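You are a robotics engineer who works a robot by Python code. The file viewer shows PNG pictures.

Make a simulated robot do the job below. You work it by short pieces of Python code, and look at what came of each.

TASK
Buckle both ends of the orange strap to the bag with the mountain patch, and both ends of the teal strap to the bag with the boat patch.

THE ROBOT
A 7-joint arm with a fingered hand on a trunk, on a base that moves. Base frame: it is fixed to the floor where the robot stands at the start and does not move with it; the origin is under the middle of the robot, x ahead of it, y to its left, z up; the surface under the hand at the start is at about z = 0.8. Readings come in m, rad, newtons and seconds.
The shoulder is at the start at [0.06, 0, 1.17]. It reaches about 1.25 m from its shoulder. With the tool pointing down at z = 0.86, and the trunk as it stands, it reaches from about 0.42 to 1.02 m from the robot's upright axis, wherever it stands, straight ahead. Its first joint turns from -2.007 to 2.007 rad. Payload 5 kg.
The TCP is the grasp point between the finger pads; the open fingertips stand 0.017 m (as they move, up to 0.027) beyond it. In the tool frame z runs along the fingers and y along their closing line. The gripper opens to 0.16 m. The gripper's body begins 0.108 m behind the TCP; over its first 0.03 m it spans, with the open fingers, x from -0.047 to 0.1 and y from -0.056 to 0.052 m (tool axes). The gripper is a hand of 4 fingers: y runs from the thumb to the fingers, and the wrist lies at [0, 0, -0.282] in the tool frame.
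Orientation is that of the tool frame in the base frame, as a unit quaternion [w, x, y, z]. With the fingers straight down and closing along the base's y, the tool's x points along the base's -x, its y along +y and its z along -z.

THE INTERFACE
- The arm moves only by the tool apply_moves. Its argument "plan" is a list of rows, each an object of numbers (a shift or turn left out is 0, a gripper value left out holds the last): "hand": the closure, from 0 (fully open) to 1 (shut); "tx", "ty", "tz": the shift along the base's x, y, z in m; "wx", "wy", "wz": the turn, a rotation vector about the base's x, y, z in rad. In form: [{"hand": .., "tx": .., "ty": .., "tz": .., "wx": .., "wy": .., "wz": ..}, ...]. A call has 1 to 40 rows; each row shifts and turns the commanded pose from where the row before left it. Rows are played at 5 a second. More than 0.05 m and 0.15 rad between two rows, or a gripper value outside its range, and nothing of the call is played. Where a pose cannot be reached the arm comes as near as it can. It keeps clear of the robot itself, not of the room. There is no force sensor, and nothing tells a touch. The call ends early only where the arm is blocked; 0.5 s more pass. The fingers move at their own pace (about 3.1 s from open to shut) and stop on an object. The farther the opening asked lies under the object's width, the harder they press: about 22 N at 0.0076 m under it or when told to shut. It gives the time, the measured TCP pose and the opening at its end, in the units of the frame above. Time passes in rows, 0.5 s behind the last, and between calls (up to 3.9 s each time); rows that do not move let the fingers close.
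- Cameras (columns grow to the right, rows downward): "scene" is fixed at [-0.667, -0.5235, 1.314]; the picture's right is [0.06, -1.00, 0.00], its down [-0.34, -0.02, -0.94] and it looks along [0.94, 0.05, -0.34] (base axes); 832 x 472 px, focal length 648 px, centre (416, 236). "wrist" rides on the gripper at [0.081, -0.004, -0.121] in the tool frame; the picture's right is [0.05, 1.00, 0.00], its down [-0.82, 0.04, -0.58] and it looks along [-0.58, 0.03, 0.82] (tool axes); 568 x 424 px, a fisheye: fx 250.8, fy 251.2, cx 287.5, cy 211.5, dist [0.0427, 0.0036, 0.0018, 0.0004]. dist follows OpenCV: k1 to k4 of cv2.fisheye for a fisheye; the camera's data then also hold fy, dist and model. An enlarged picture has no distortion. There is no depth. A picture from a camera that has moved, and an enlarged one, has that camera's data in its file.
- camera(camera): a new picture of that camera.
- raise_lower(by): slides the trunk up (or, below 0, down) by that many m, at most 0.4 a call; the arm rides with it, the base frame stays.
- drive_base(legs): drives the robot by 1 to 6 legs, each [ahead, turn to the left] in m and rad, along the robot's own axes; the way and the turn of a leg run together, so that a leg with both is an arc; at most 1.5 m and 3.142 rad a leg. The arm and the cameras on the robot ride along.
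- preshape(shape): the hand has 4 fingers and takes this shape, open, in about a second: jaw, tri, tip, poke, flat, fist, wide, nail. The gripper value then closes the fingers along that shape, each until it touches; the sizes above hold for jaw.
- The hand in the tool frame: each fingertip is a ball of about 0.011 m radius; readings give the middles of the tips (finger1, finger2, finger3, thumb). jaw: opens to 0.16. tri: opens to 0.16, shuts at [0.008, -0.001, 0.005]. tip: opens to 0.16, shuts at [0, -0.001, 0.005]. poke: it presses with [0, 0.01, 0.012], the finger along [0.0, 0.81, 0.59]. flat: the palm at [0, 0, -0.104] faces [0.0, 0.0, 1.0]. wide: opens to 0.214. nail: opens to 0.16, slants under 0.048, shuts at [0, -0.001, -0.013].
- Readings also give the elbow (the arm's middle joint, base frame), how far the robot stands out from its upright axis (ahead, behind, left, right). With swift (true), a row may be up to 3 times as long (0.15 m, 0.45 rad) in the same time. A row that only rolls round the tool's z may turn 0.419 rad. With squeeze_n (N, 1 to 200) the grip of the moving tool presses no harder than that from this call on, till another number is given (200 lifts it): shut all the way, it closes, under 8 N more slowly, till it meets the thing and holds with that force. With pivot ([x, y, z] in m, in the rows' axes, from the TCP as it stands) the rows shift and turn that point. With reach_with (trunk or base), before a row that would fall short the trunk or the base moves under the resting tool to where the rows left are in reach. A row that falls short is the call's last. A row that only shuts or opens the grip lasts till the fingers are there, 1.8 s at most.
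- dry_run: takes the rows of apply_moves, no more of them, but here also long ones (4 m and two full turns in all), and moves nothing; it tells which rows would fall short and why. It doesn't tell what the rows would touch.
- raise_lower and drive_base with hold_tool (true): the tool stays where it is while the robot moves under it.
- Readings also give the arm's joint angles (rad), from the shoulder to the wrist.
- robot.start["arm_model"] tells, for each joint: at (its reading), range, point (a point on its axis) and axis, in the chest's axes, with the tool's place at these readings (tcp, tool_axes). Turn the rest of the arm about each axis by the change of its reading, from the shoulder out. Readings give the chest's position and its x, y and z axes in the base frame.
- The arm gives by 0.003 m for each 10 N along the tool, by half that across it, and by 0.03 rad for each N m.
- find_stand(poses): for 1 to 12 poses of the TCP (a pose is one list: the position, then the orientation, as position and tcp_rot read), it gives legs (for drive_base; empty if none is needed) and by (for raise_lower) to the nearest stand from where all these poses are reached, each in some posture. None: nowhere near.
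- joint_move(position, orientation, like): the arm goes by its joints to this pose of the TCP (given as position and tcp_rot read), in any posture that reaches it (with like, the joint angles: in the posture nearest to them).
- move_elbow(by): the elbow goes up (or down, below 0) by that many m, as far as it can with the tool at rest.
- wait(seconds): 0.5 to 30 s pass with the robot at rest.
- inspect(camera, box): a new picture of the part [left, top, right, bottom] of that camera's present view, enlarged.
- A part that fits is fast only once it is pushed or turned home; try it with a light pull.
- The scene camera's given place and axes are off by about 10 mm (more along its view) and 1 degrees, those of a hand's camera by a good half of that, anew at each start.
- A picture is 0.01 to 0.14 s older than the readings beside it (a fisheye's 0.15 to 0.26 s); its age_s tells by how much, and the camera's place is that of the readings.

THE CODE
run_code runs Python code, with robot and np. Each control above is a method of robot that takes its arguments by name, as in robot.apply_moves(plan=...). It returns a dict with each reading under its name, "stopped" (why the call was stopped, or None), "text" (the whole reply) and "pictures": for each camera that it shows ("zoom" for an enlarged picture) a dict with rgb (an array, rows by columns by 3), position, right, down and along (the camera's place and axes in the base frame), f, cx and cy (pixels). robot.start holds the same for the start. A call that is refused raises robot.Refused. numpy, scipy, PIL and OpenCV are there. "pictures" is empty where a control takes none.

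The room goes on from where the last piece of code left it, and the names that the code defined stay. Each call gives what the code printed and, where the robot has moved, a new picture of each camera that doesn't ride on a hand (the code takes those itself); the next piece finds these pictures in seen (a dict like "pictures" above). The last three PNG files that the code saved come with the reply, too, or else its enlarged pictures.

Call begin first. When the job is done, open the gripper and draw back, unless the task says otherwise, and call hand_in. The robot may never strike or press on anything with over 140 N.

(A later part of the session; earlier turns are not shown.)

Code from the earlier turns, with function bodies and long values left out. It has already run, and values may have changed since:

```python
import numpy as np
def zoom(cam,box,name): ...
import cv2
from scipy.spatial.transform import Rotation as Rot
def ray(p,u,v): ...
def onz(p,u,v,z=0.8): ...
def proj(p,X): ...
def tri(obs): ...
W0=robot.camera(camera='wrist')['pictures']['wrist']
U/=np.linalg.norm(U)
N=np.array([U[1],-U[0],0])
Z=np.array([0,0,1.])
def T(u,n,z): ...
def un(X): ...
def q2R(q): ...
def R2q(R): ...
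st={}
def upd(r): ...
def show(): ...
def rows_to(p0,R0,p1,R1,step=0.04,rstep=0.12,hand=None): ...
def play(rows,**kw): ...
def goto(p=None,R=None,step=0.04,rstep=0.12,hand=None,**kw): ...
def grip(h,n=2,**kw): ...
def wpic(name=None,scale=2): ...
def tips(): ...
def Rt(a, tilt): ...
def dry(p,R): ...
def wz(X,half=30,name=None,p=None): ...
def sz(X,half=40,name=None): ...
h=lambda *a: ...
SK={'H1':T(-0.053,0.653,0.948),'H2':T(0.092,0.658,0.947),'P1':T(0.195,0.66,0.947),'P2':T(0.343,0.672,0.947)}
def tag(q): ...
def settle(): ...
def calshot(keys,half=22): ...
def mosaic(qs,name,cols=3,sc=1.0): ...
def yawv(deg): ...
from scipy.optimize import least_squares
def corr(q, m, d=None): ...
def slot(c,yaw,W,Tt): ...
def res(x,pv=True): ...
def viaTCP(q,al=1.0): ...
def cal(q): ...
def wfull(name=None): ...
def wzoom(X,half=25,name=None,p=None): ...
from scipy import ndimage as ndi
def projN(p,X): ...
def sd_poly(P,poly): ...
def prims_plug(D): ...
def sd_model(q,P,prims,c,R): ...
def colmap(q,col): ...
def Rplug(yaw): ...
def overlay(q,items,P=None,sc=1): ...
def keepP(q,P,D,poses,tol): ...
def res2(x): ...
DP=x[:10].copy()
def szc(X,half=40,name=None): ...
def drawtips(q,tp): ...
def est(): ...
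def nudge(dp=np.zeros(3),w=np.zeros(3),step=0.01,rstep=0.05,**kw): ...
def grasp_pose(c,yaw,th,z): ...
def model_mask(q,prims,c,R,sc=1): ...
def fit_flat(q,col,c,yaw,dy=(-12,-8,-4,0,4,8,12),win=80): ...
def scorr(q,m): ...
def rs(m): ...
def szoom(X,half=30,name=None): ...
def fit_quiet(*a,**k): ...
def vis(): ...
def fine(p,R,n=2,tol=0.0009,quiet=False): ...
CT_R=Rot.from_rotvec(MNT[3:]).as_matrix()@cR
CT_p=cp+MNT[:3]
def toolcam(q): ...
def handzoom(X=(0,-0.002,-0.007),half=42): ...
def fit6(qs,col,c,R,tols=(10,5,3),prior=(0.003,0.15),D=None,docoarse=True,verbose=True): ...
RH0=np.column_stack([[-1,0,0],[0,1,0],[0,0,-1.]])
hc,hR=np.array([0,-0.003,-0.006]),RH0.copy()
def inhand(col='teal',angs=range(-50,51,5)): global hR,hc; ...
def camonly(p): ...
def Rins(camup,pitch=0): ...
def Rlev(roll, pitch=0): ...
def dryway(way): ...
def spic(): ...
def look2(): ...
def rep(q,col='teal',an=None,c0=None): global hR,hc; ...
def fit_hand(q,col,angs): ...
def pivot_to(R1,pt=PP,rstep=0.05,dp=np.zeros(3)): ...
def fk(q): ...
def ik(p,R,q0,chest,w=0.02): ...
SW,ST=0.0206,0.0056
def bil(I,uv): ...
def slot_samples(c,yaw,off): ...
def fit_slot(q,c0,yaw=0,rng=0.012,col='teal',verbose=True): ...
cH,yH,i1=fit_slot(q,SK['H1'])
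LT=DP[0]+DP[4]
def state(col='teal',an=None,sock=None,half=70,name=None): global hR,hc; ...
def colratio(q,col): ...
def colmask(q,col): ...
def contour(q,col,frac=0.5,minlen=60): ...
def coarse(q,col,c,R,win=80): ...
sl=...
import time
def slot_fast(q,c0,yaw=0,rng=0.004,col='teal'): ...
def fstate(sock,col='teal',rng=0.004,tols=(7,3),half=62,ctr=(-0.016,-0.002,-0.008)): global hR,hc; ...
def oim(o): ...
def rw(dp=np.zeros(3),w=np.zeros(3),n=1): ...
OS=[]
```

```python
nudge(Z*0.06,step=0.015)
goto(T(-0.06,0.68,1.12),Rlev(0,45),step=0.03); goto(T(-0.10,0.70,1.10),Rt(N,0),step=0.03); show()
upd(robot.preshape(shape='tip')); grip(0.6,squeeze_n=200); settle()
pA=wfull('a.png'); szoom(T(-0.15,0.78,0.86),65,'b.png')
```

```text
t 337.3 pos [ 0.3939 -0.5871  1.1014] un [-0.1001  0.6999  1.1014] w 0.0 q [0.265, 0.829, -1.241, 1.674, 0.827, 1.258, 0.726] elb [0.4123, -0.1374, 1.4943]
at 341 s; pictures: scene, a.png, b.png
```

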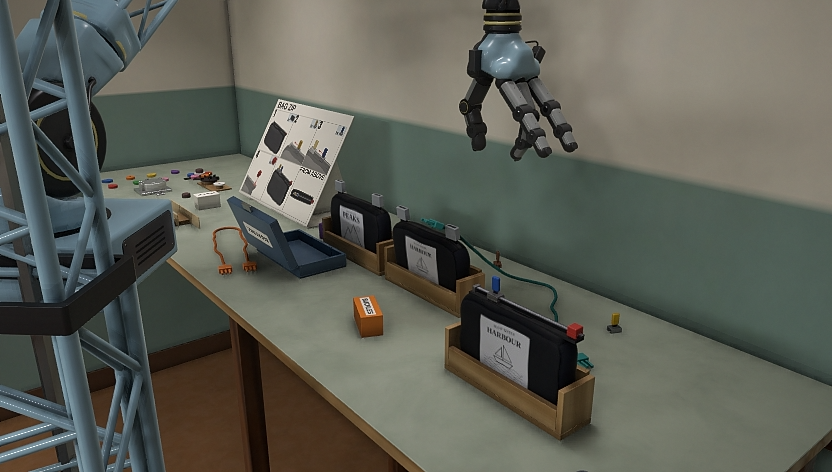

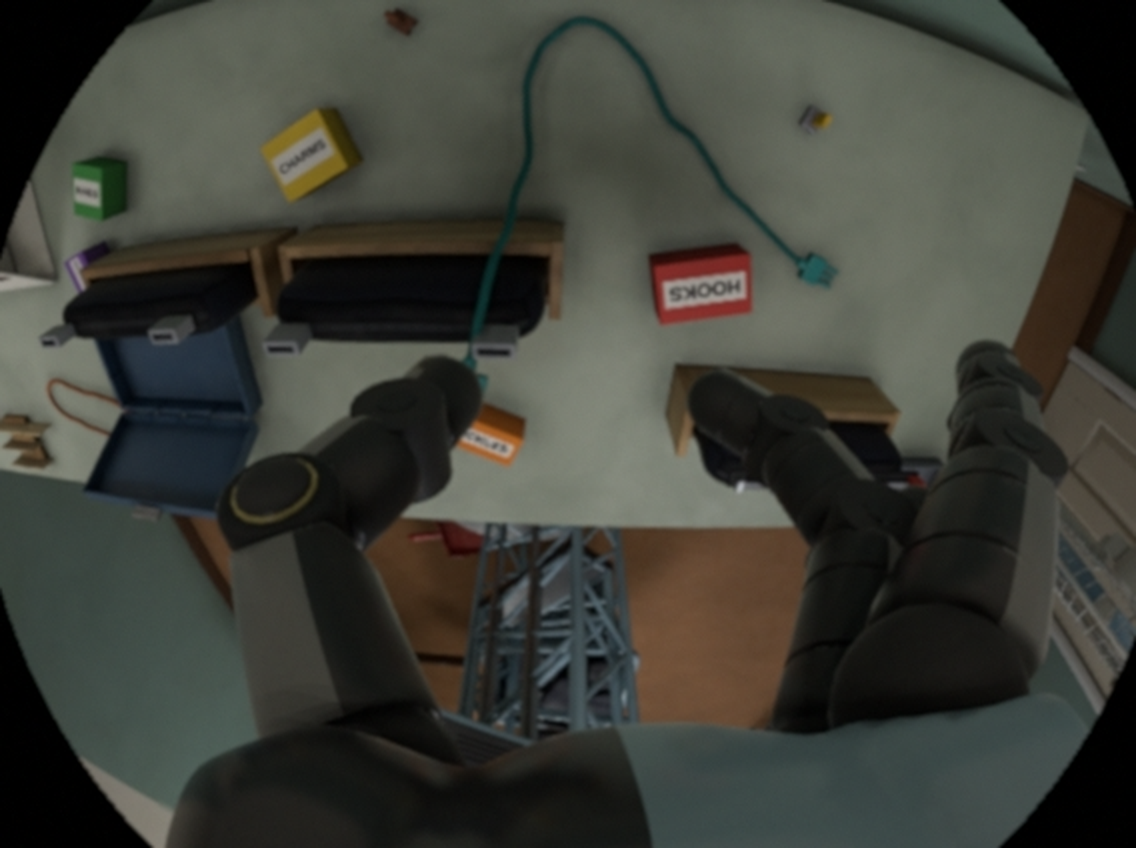

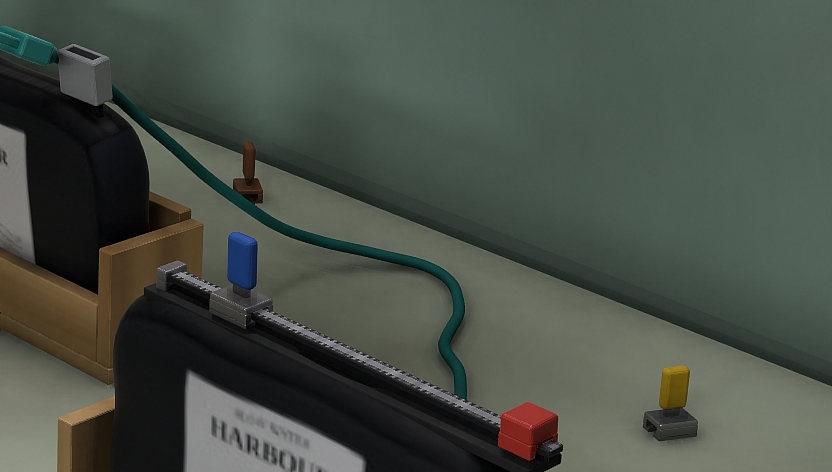

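```python
def projM(p,X):
    X=np.atleast_2d(X)-p['position']; c=np.c_[X@p['right'],X@p['down'],X@p['along']]
    if p.get('model')=='fisheye':
        r=np.hypot(c[:,0],c[:,1])+1e-12; th=np.arctan2(r,c[:,2]); k=p['dist']; rd=th*(1+k[0]*th**2+k[1]*th**4+k[2]*th**6+k[3]*th**8)
        return np.c_[p['cx']+p['f']*rd*c[:,0]/r,p['cy']+p['fy']*rd*c[:,1]/r]
    return np.c_[p['cx']+p['f']*c[:,0]/c[:,2],p['cy']+p['f']*c[:,1]/c[:,2]]
def ridge(p,col):
    r=colratio(p,col); msk=r>(-0.04 if p.get('model')=='fisheye' else 0)
    return ndi.gaussian_filter(ndi.distance_transform_edt(~msk)-ndi.distance_transform_edt(msk),0.8)
from scipy.interpolate import splprep,splev
def resample(P,n):
    tck,u=splprep(np.array(P).T,s=0,k=min(3,len(P)-1)); Q=np.array(splev(np.linspace(0,1,400),tck)).T
    s=np.r_[0,np.cumsum(np.linalg.norm(np.diff(Q,axis=0),axis=1))]; t=np.linspace(0,s[-1],n)
    return np.c_[tuple(np.interp(t,s,Q[:,i]) for i in range(Q.shape[1]))],s[-1]
def cord3d(p0,pix,others,col,n=40,zr=(0.802,1.0)):
    uv,_=resample(np.array(pix,float),n); zs=np.arange(zr[0],zr[1],0.002); Ds=[ridge(p,col) for p in others]
    X=np.array([[onz(p0,u,v,z) for z in zs] for u,v in uv]); cost=np.zeros((n,len(zs)))
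    for p,D in zip(others,Ds):
        w=projM(p,X.reshape(-1,3)); dist=np.linalg.norm(X.reshape(-1,3)-p['position'],axis=1)
        c=bil(D,w)*dist/p['f']*1000; H,W=D.shape; out=(w[:,0]<0)|(w[:,0]>W)|(w[:,1]<0)|(w[:,1]>H)
        cost+=np.where(out,3,np.clip(c,-3,5)).reshape(n,-1)
    tr=0.08*np.abs(np.arange(len(zs))[:,None]-np.arange(len(zs))[None])**1.5; acc=cost[0].copy(); bp=[]
    for i in range(1,n):
        m=acc[None,:]+tr; bp.append(m.argmin(1)); acc=m.min(1)+cost[i]
    j=[acc.argmin()]
    for b in bp[::-1]: j.append(b[j[-1]])
    j=j[::-1]; C_=np.array([X[i,k] for i,k in enumerate(j)]); s=np.r_[0,np.cumsum(np.linalg.norm(np.diff(C_,axis=0),axis=1))]
    return C_,s,[cost[i,k] for i,k in enumerate(j)]
sB=szoom(T(-0.13,0.75,0.87),75)
goto(T(-0.22,0.70,1.08),Rt(N,0)); settle(); pB=wfull('a.png')
pix=np.array([(470,358),(482,305),(497,255),(513,205),(527,150),(527,90),(543,45),(583,20),(625,42),(652,82),(670,120),(695,140),(725,187),(765,228),(798,260)])/2
C_,s,co=cord3d(pA,pix,[sB,pB],'teal')
for i in range(0,40,2): print('%.3f'%s[i],un(C_[i]),'%.1f'%co[i])
```

```text
goto err [0.0002 0.0034 0.    ] 0.004994531763425675
0.000 [-0.0354  0.6381  0.954 ] -2.6
0.024 [-0.0382  0.6548  0.938 ] 2.0
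0.047 [-0.0431  0.6738  0.926 ] -4.7
0.072 [-0.0479  0.6914  0.908 ] -4.5
0.099 [-0.053   0.7105  0.89  ] -2.8
0.128 [-0.0584  0.7309  0.87  ] -3.3
0.158 [-0.0617  0.7541  0.852 ] -1.1
0.189 [-0.0594  0.7798  0.834 ] -2.9
0.220 [-0.0591  0.8073  0.82  ] -3.3
0.250 [-0.0684  0.8337  0.81  ] -3.1
0.279 [-0.0883  0.8528  0.804 ] -3.7
0.306 [-0.1144  0.8508  0.804 ] -4.3
0.334 [-0.1359  0.8336  0.806 ] -4.0
0.362 [-0.1527  0.8111  0.802 ] -3.9
0.391 [-0.1663  0.7856  0.802 ] -1.6
0.420 [-0.1892  0.769   0.806 ] -2.9
0.451 [-0.2091  0.7476  0.808 ] -2.7
0.481 [-0.2253  0.7258  0.82  ] 1.6
0.529 [-0.2577  0.7047  0.804 ] 4.5
0.564 [-0.2878  0.6866  0.804 ] 2.0
at 343 s; pictures: scene, a.png
```

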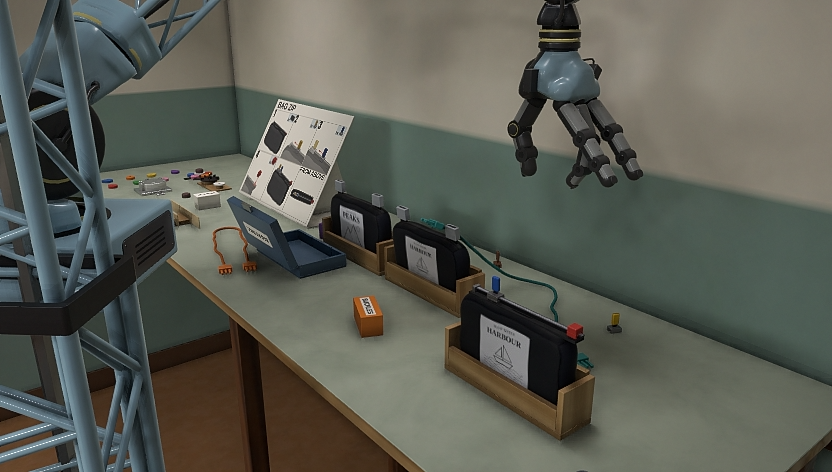

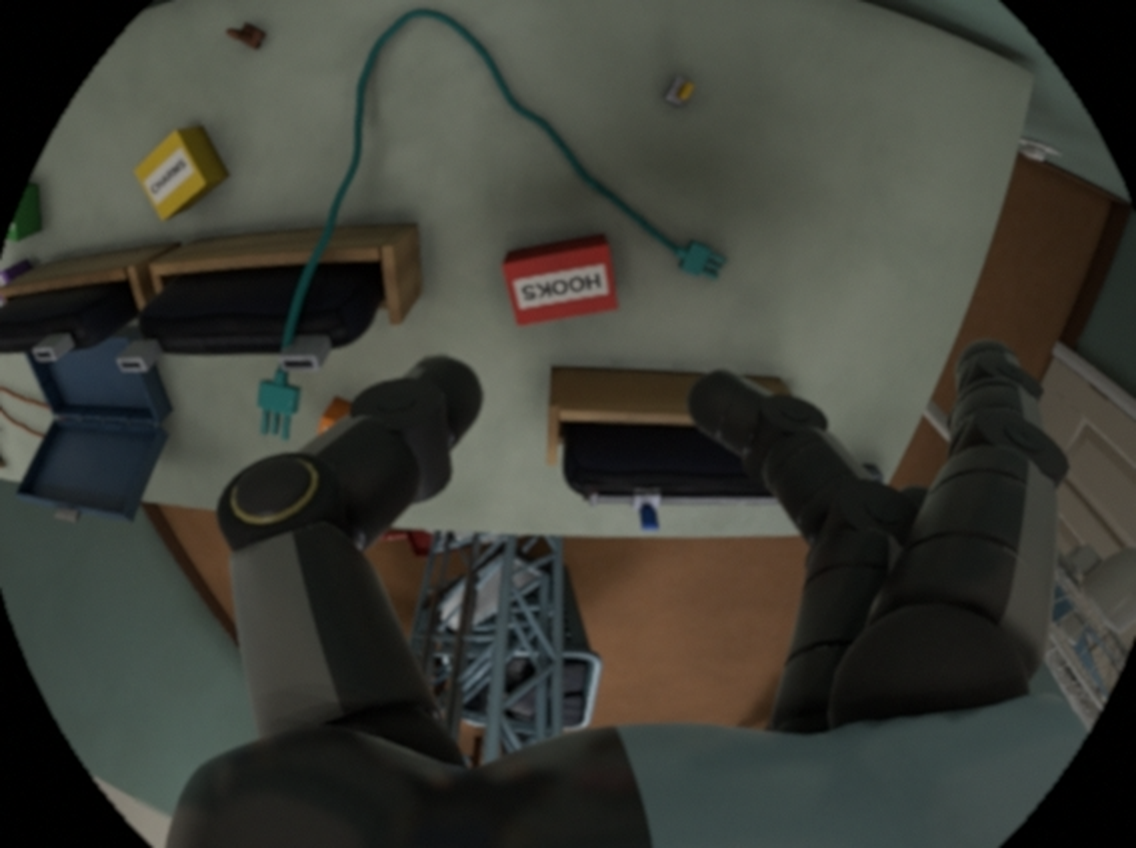

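```python
Rh=Rt(N,np.radians(10))
ph=T(-0.060,0.772,0.826)-Rh@np.array([0,-0.001,0.005])*np.array([1,1,0])
grip(0.75)
goto(ph+Z*0.2,Rh); goto(ph+Z*0.07,Rh,step=0.02); settle(); show(); a=wfull(); 
goto(ph,Rh,step=0.012); settle(); show(); wfull('a.png')
grip(0.98,n=3,squeeze_n=4); settle(); print(st['r']['gripper_width'],tips().tolist()); wfull('b.png'); szoom(ph+Z*0.04,50,'c.png')
```

```text
goto err [ 0.001  -0.003  -0.0015] 0.006825330171417133
t 348.7 pos [ 0.4717 -0.617   0.895 ] un [-0.0623  0.7741  0.895 ] w 0.0399 q [0.342, 1.03, -0.979, 1.721, 1.203, 0.885, 0.574] elb [0.4612, -0.1797, 1.4071]
t 350.7 pos [ 0.4699 -0.6139  0.826 ] un [-0.0616  0.7706  0.826 ] w 0.0399 q [0.375, 1.108, -0.906, 1.716, 1.283, 0.815, 0.518] elb [0.4732, -0.2022, 1.3692]
0.0022 [[0.0298, 0.1246, -0.0151], [-0.0004, 0.0123, 0.007], [-0.0298, 0.1238, -0.0141], [0.001, -0.0142, 0.003]]
at 354 s; pictures: scene, a.png, b.png, c.png
```

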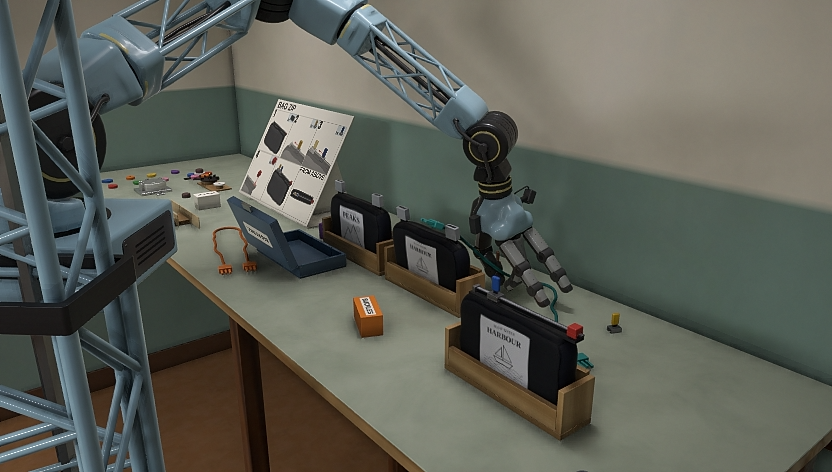

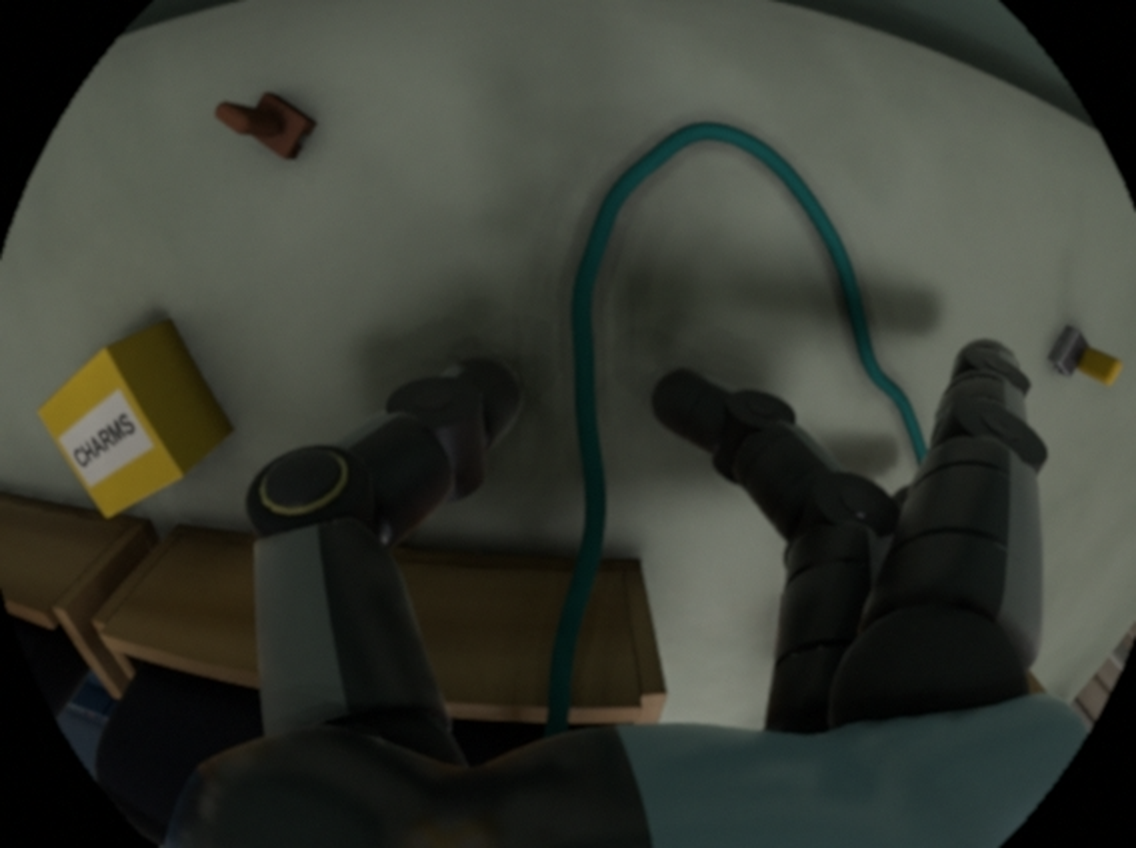

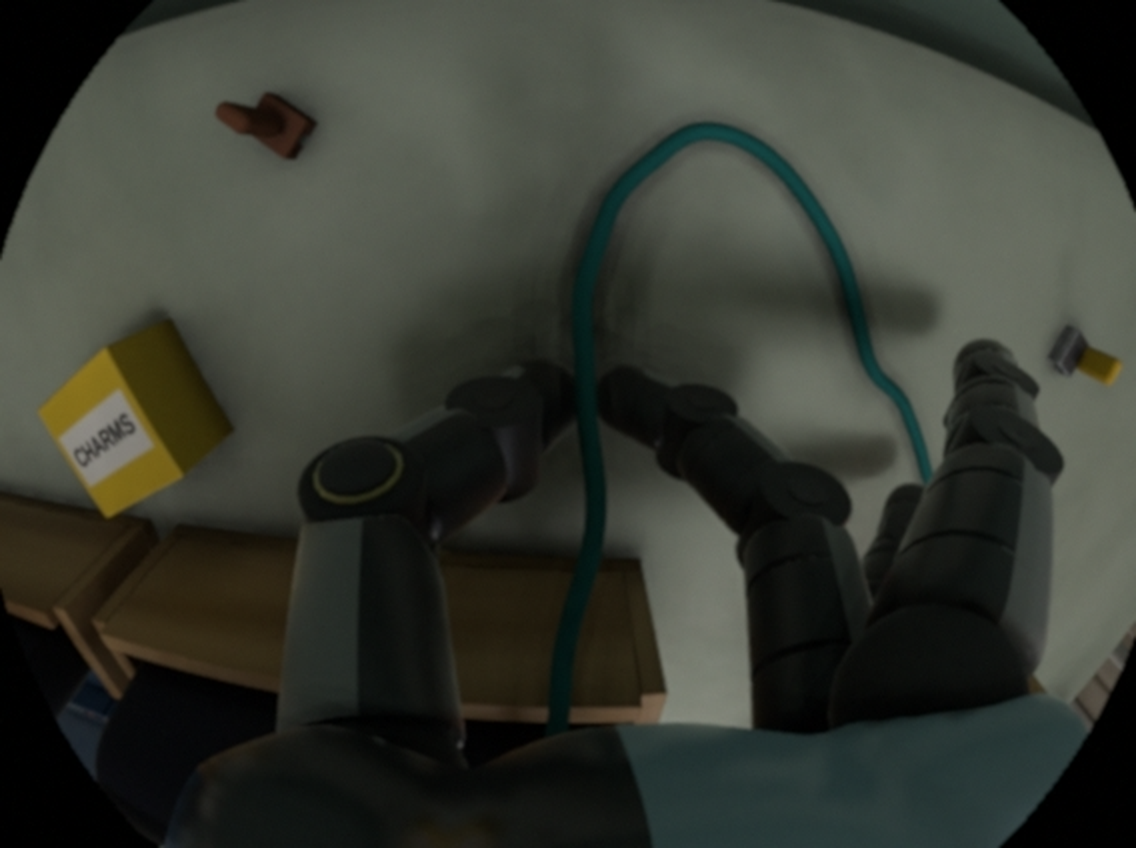

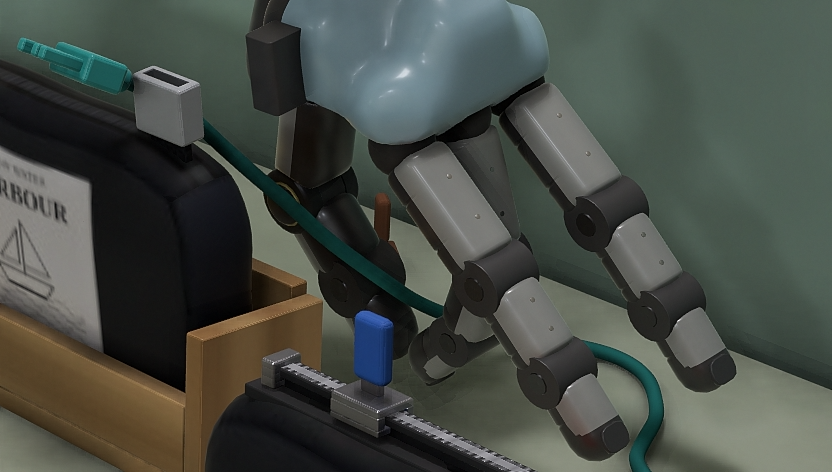

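```python
grip(1.0,n=2,squeeze_n=4)
goto(T(-0.05,0.765,0.90),Rh,step=0.01); a=szoom(T(-0.08,0.72,0.9),75)
goto(T(-0.03,0.745,0.97),Rh,step=0.01); settle(); b=szoom(T(-0.08,0.72,0.9),75)
mosaic([a,b],'a.png',cols=1); wfull('b.png'); print(st['r']['gripper_width'])
```

```text
0.0001
at 360 s; pictures: scene, a.png, b.png
```

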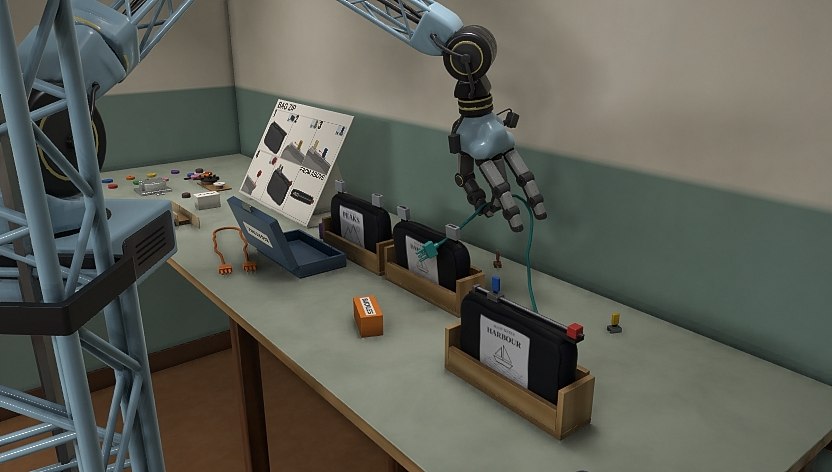

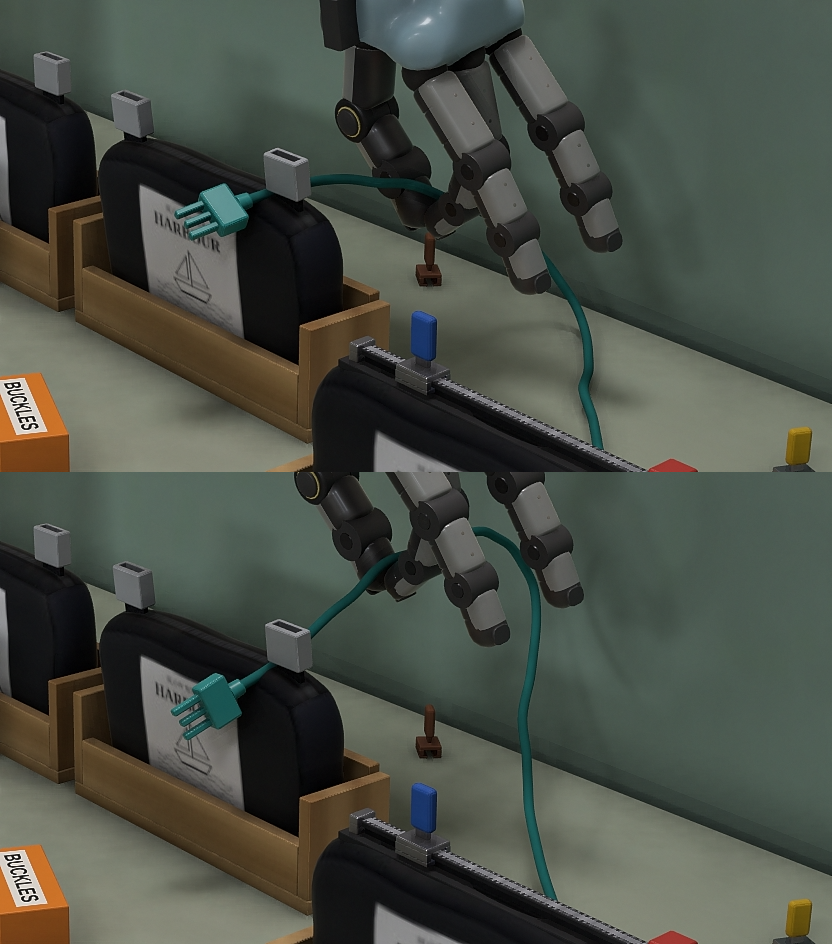

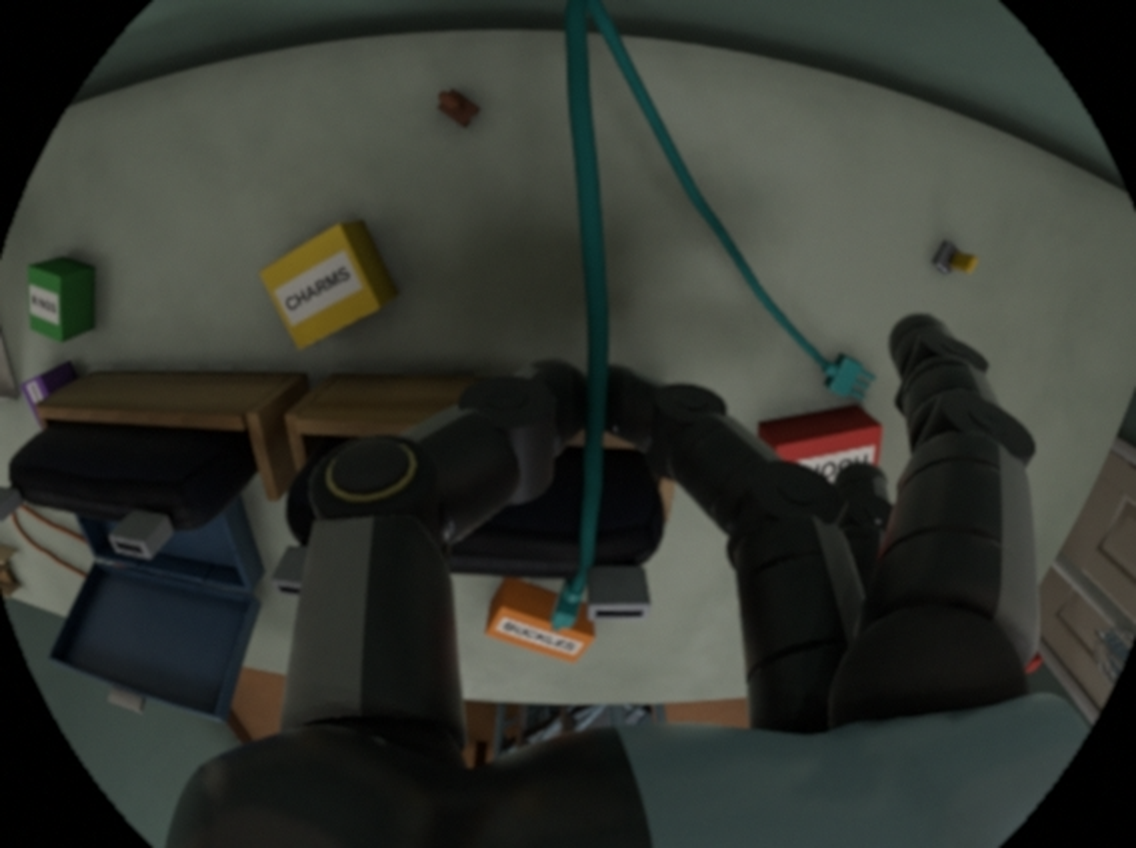

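```python
goto(T(-0.015,0.69,0.98),Rh,step=0.008); settle(); a=szoom(T(-0.08,0.68,0.9),75)
goto(T(-0.015,0.695,0.925),Rh,step=0.008); settle(); b=szoom(T(-0.08,0.68,0.9),75)
mosaic([a,b],'a.png',cols=1); wfull('b.png'); show()
```

```text
t 365.6 pos [ 0.4528 -0.5273  0.9228] un [-0.0163  0.6948  0.9228] w 0.0001 q [0.185, 0.902, -1.028, 1.958, 1.21, 0.817, 0.525] elb [0.4536, -0.1122, 1.4653]
at 366 s; pictures: scene, a.png, b.png
```

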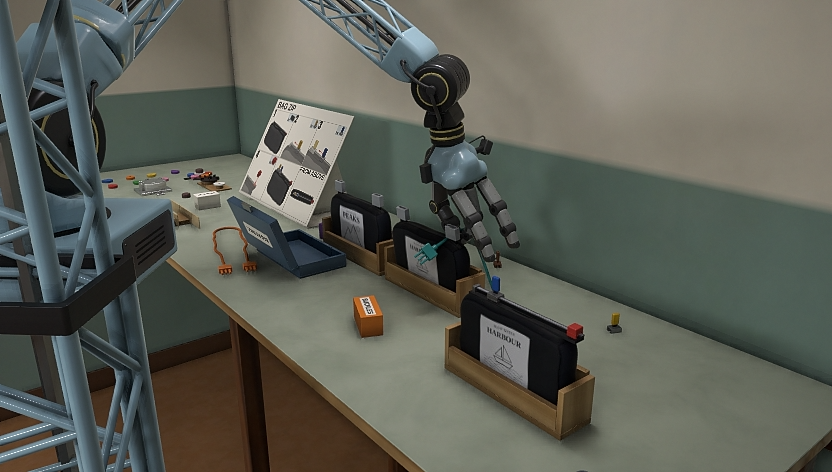

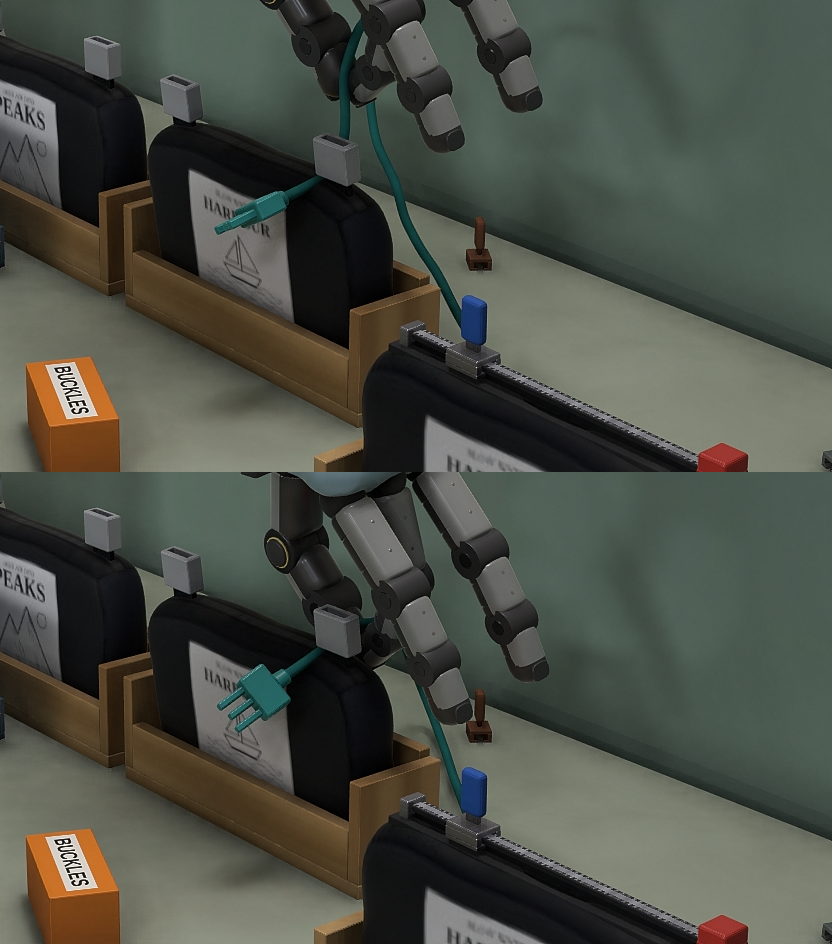

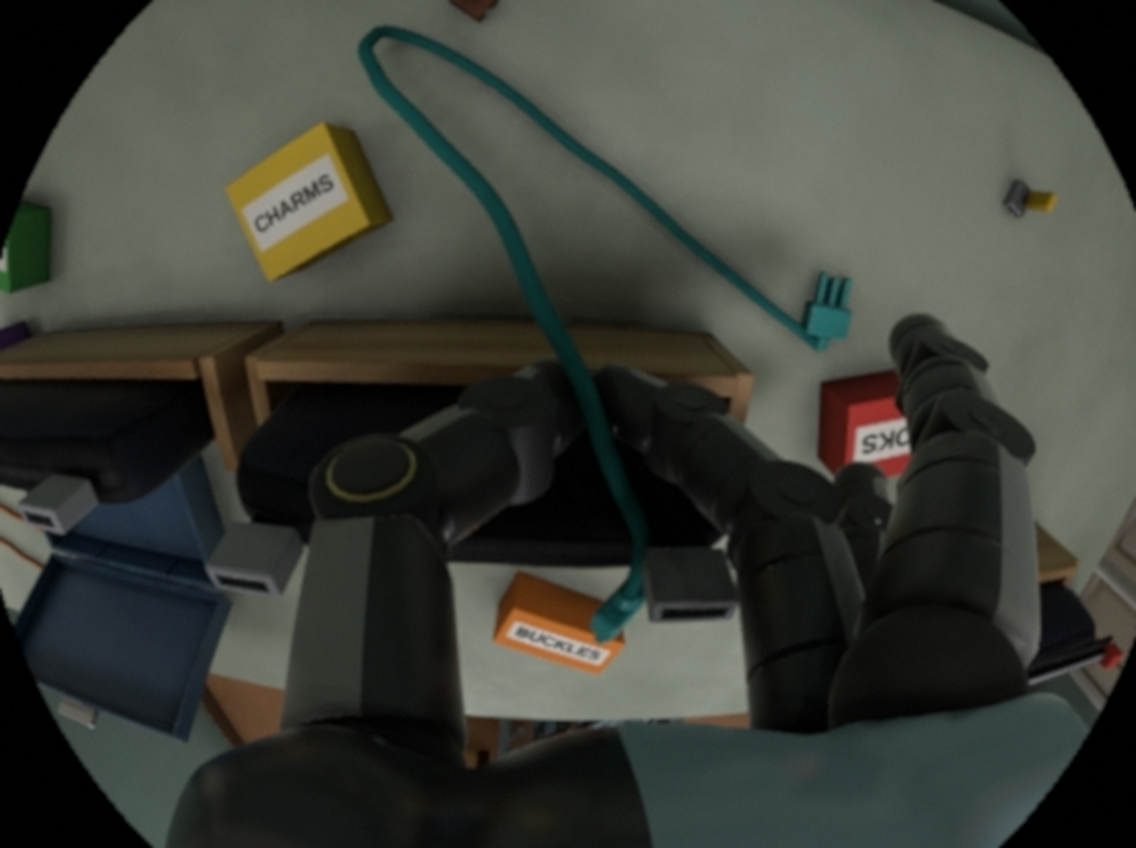

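```python
pA=wfull(); sA=szoom(T(0.0,0.76,0.88),60,'b.png')
goto(T(0.0,0.72,0.925),Rh,step=0.008); settle(); pB=wfull('a.png'); sB=szoom(T(0.0,0.76,0.88),60,'c.png')
```

```text
at 367 s; pictures: scene, b.png, a.png, c.png
```

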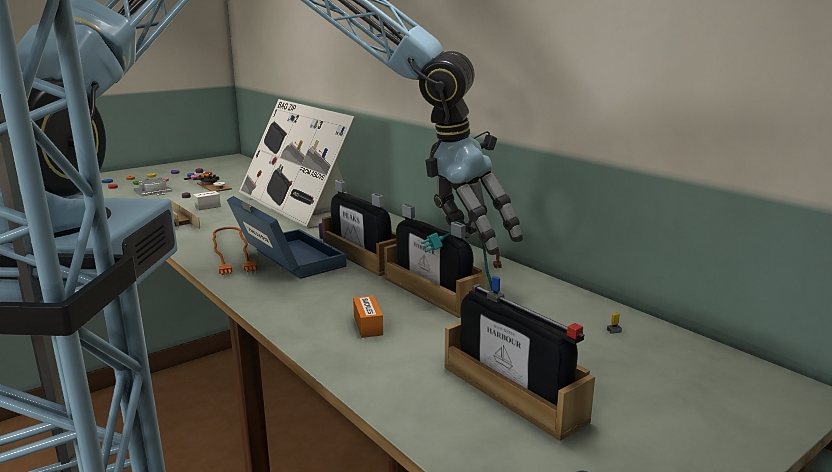

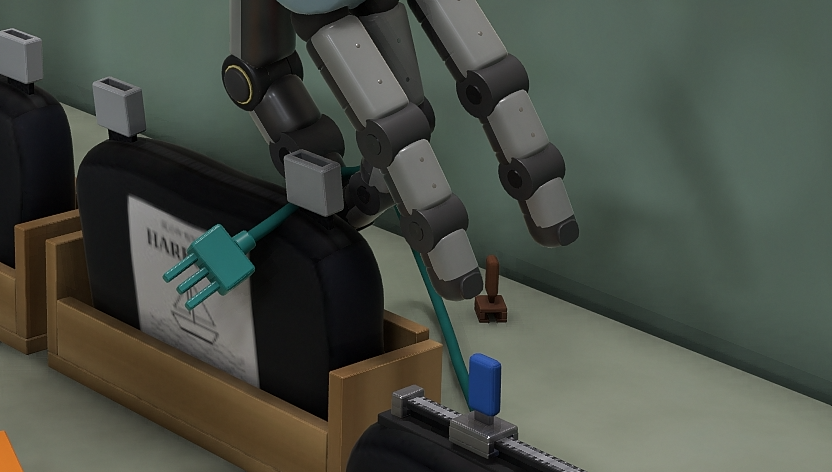

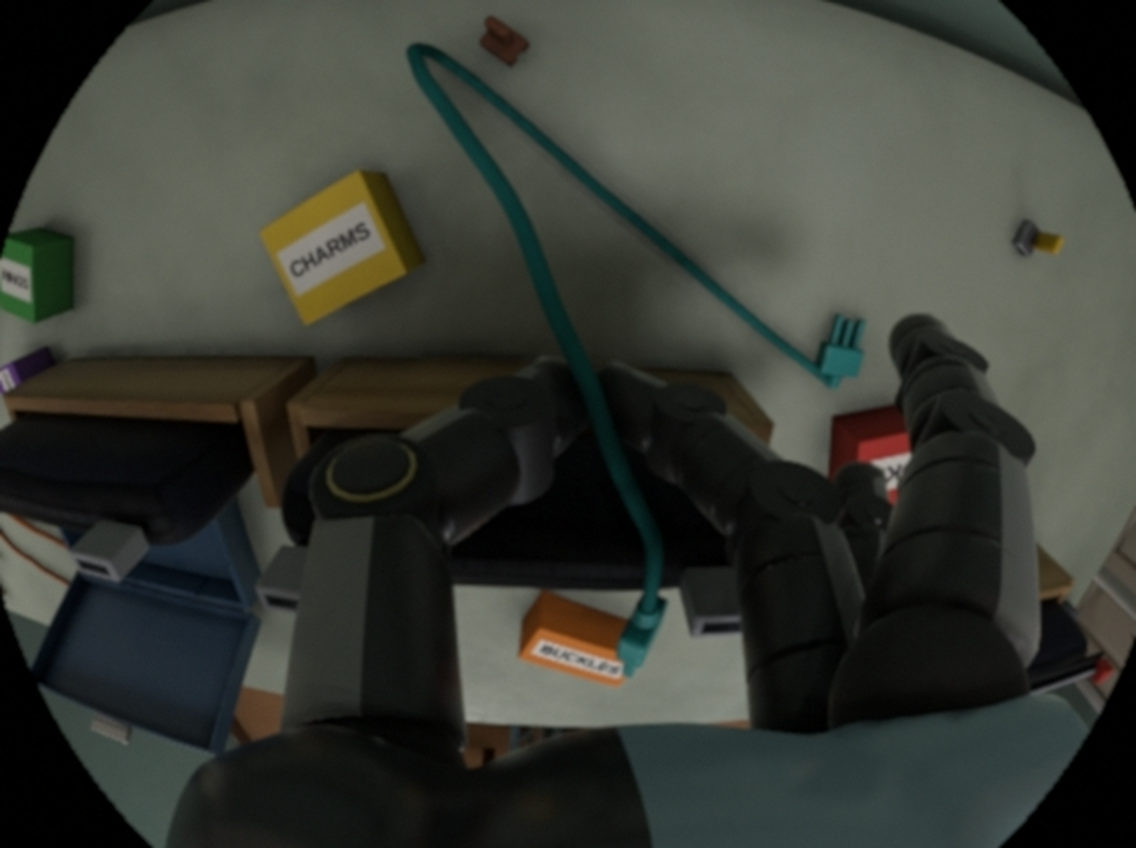

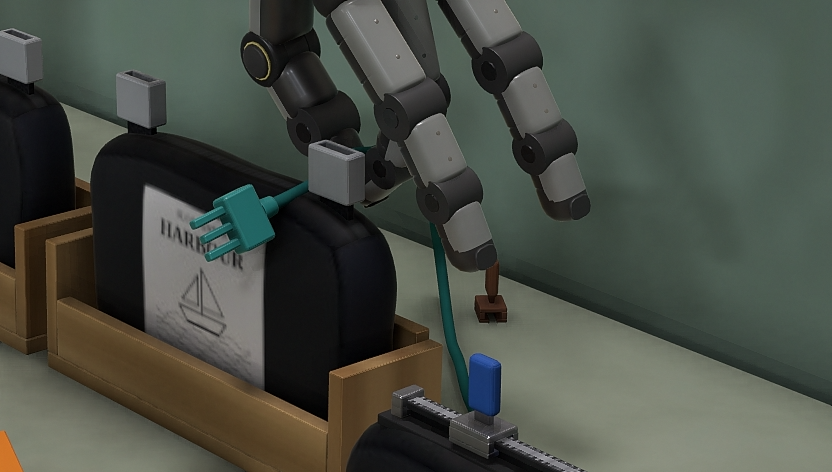

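```python
ims=[]
for w_ in[T(0.02,0.715,0.97),T(0.025,0.66,0.985),T(0.02,0.60,0.985)]:
    goto(w_,Rh,step=0.008); settle(); ims.append(szoom(T(0.0,0.68,0.90),70))
mosaic(ims,'a.png',cols=1); wfull('b.png')
```

```text
at 375 s; pictures: scene, a.png, b.png
```

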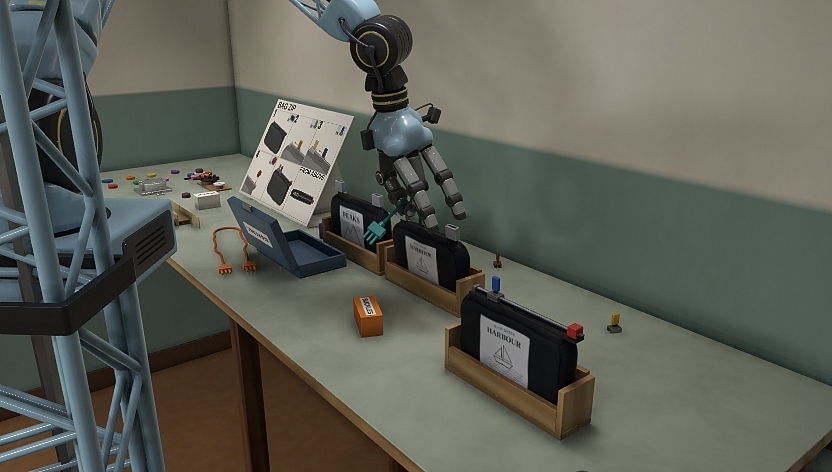

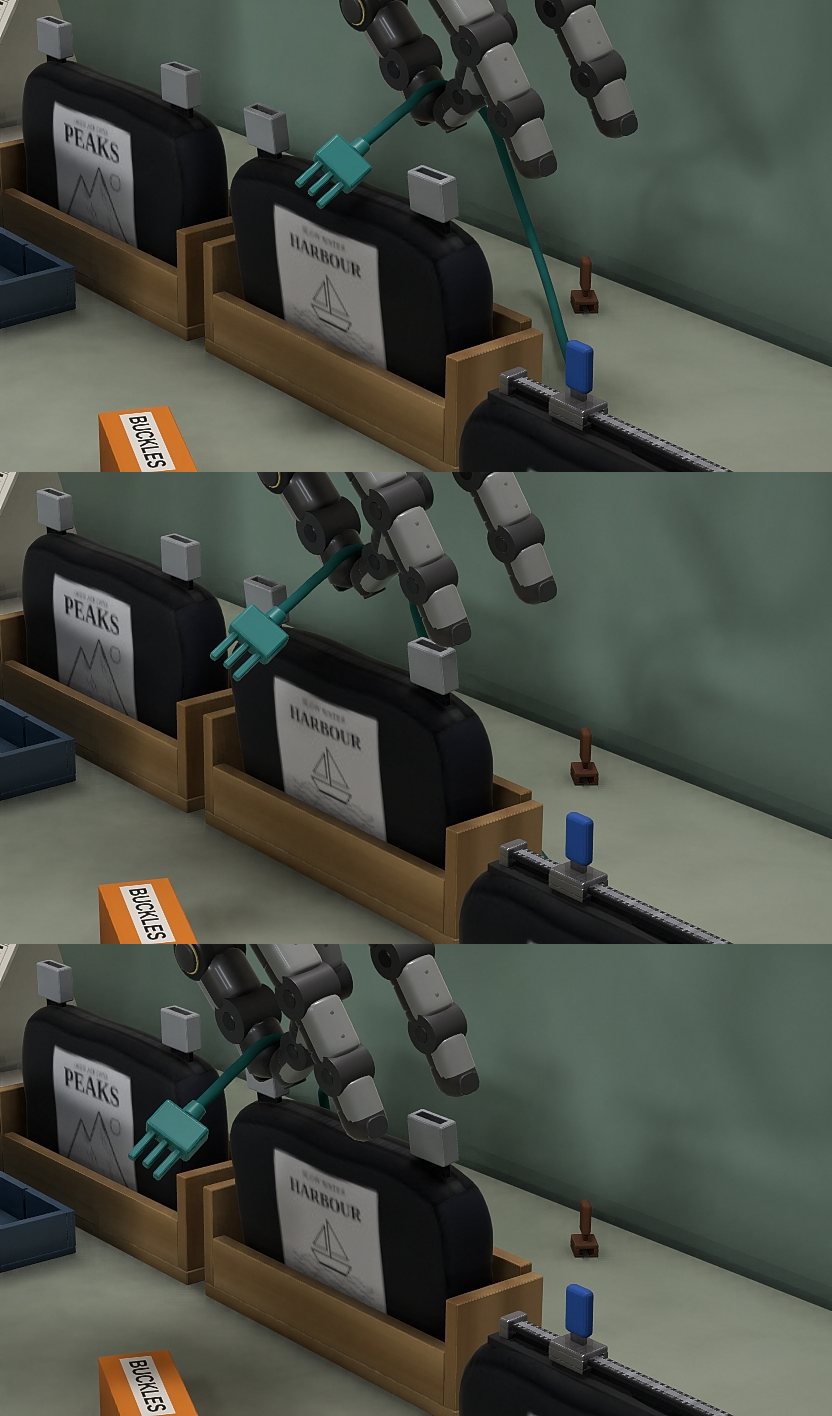

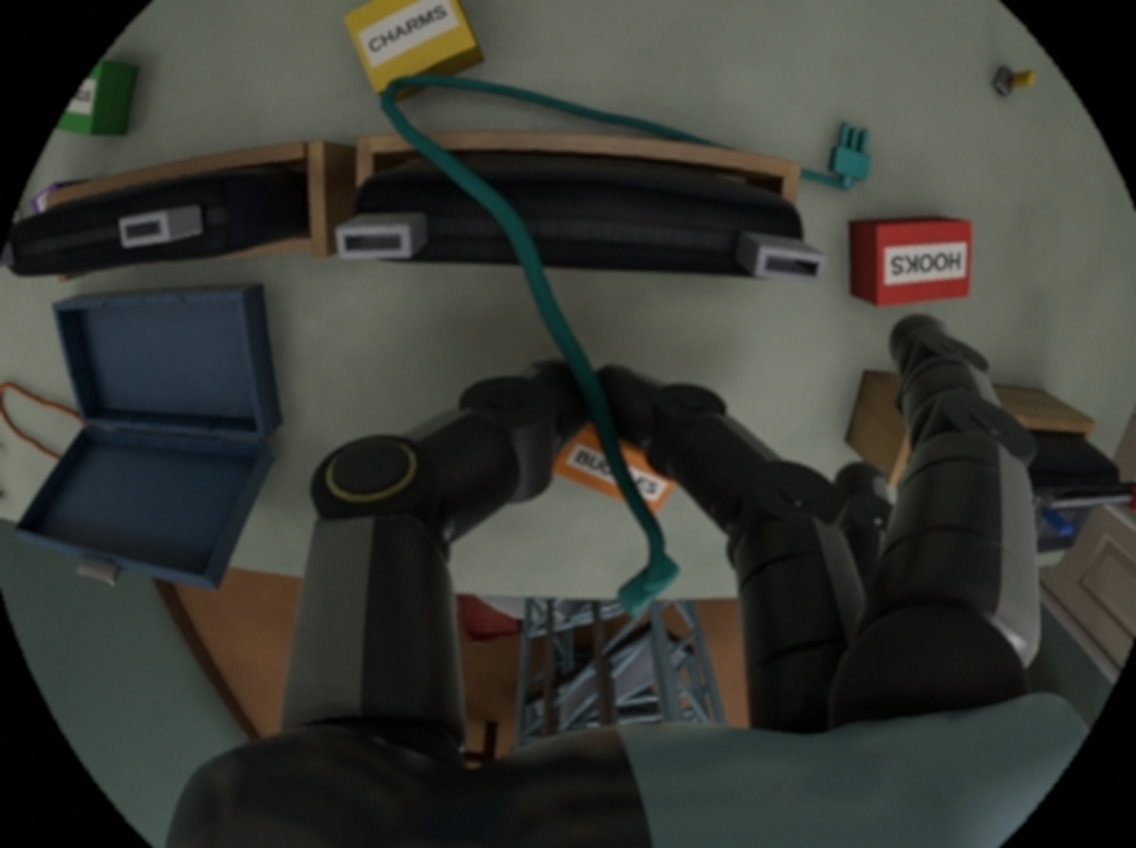

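```python
goto(T(0.02,0.565,0.95),Rh,step=0.008); goto(T(0.02,0.56,0.88),Rh,step=0.008); settle(); a=szoom(T(0.0,0.62,0.88),70); wfull('b.png')
mosaic([a],'a.png')
```

```text
at 380 s; pictures: scene, b.png, a.png
```

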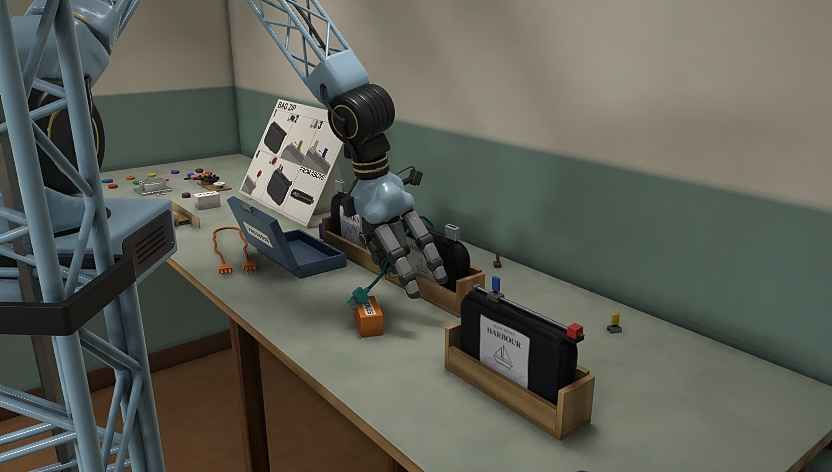

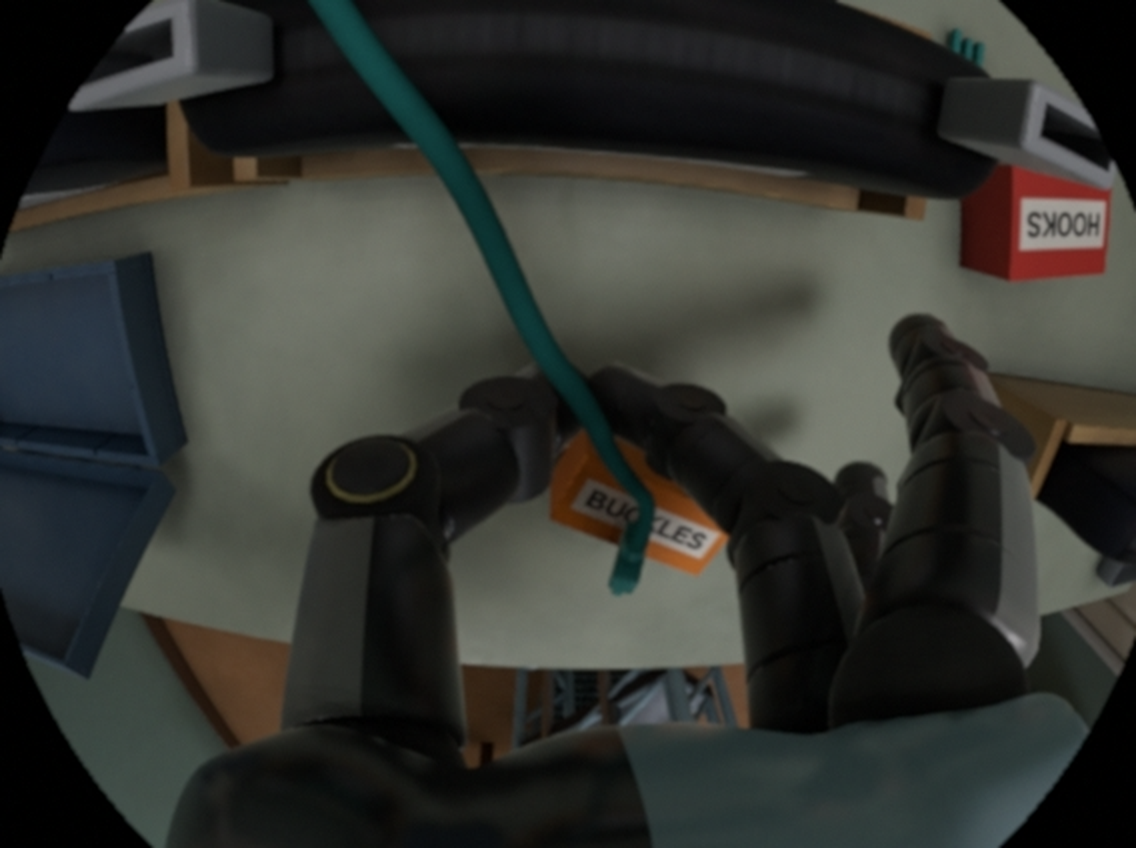

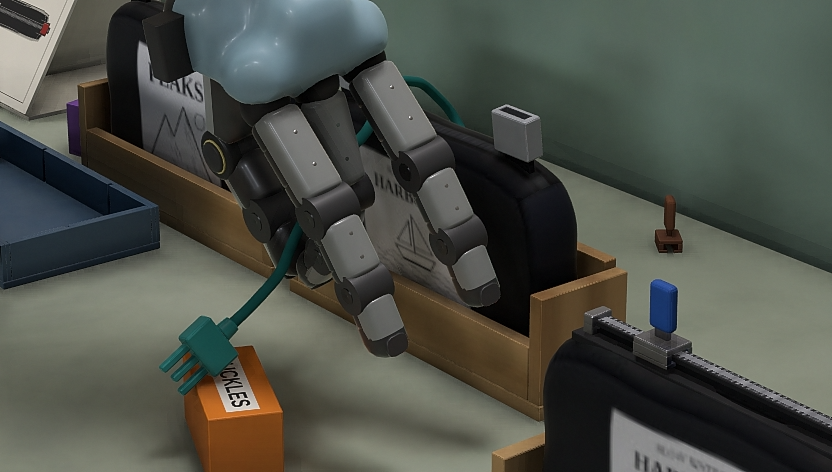

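```python
grip(0.7,squeeze_n=200); goto(T(0.02,0.56,1.04),Rh,step=0.015)
goto(T(0.0,0.62,1.08),Rt(N,0)); grip(0.3); settle(); pA=wfull('a.png'); sA=szoom(T(0.0,0.64,0.88),65,'c.png')
goto(T(0.11,0.62,1.08),Rt(N,0)); settle(); pB=wfull('b.png')
```

```text
at 389 s; pictures: scene, a.png, c.png, b.png
```

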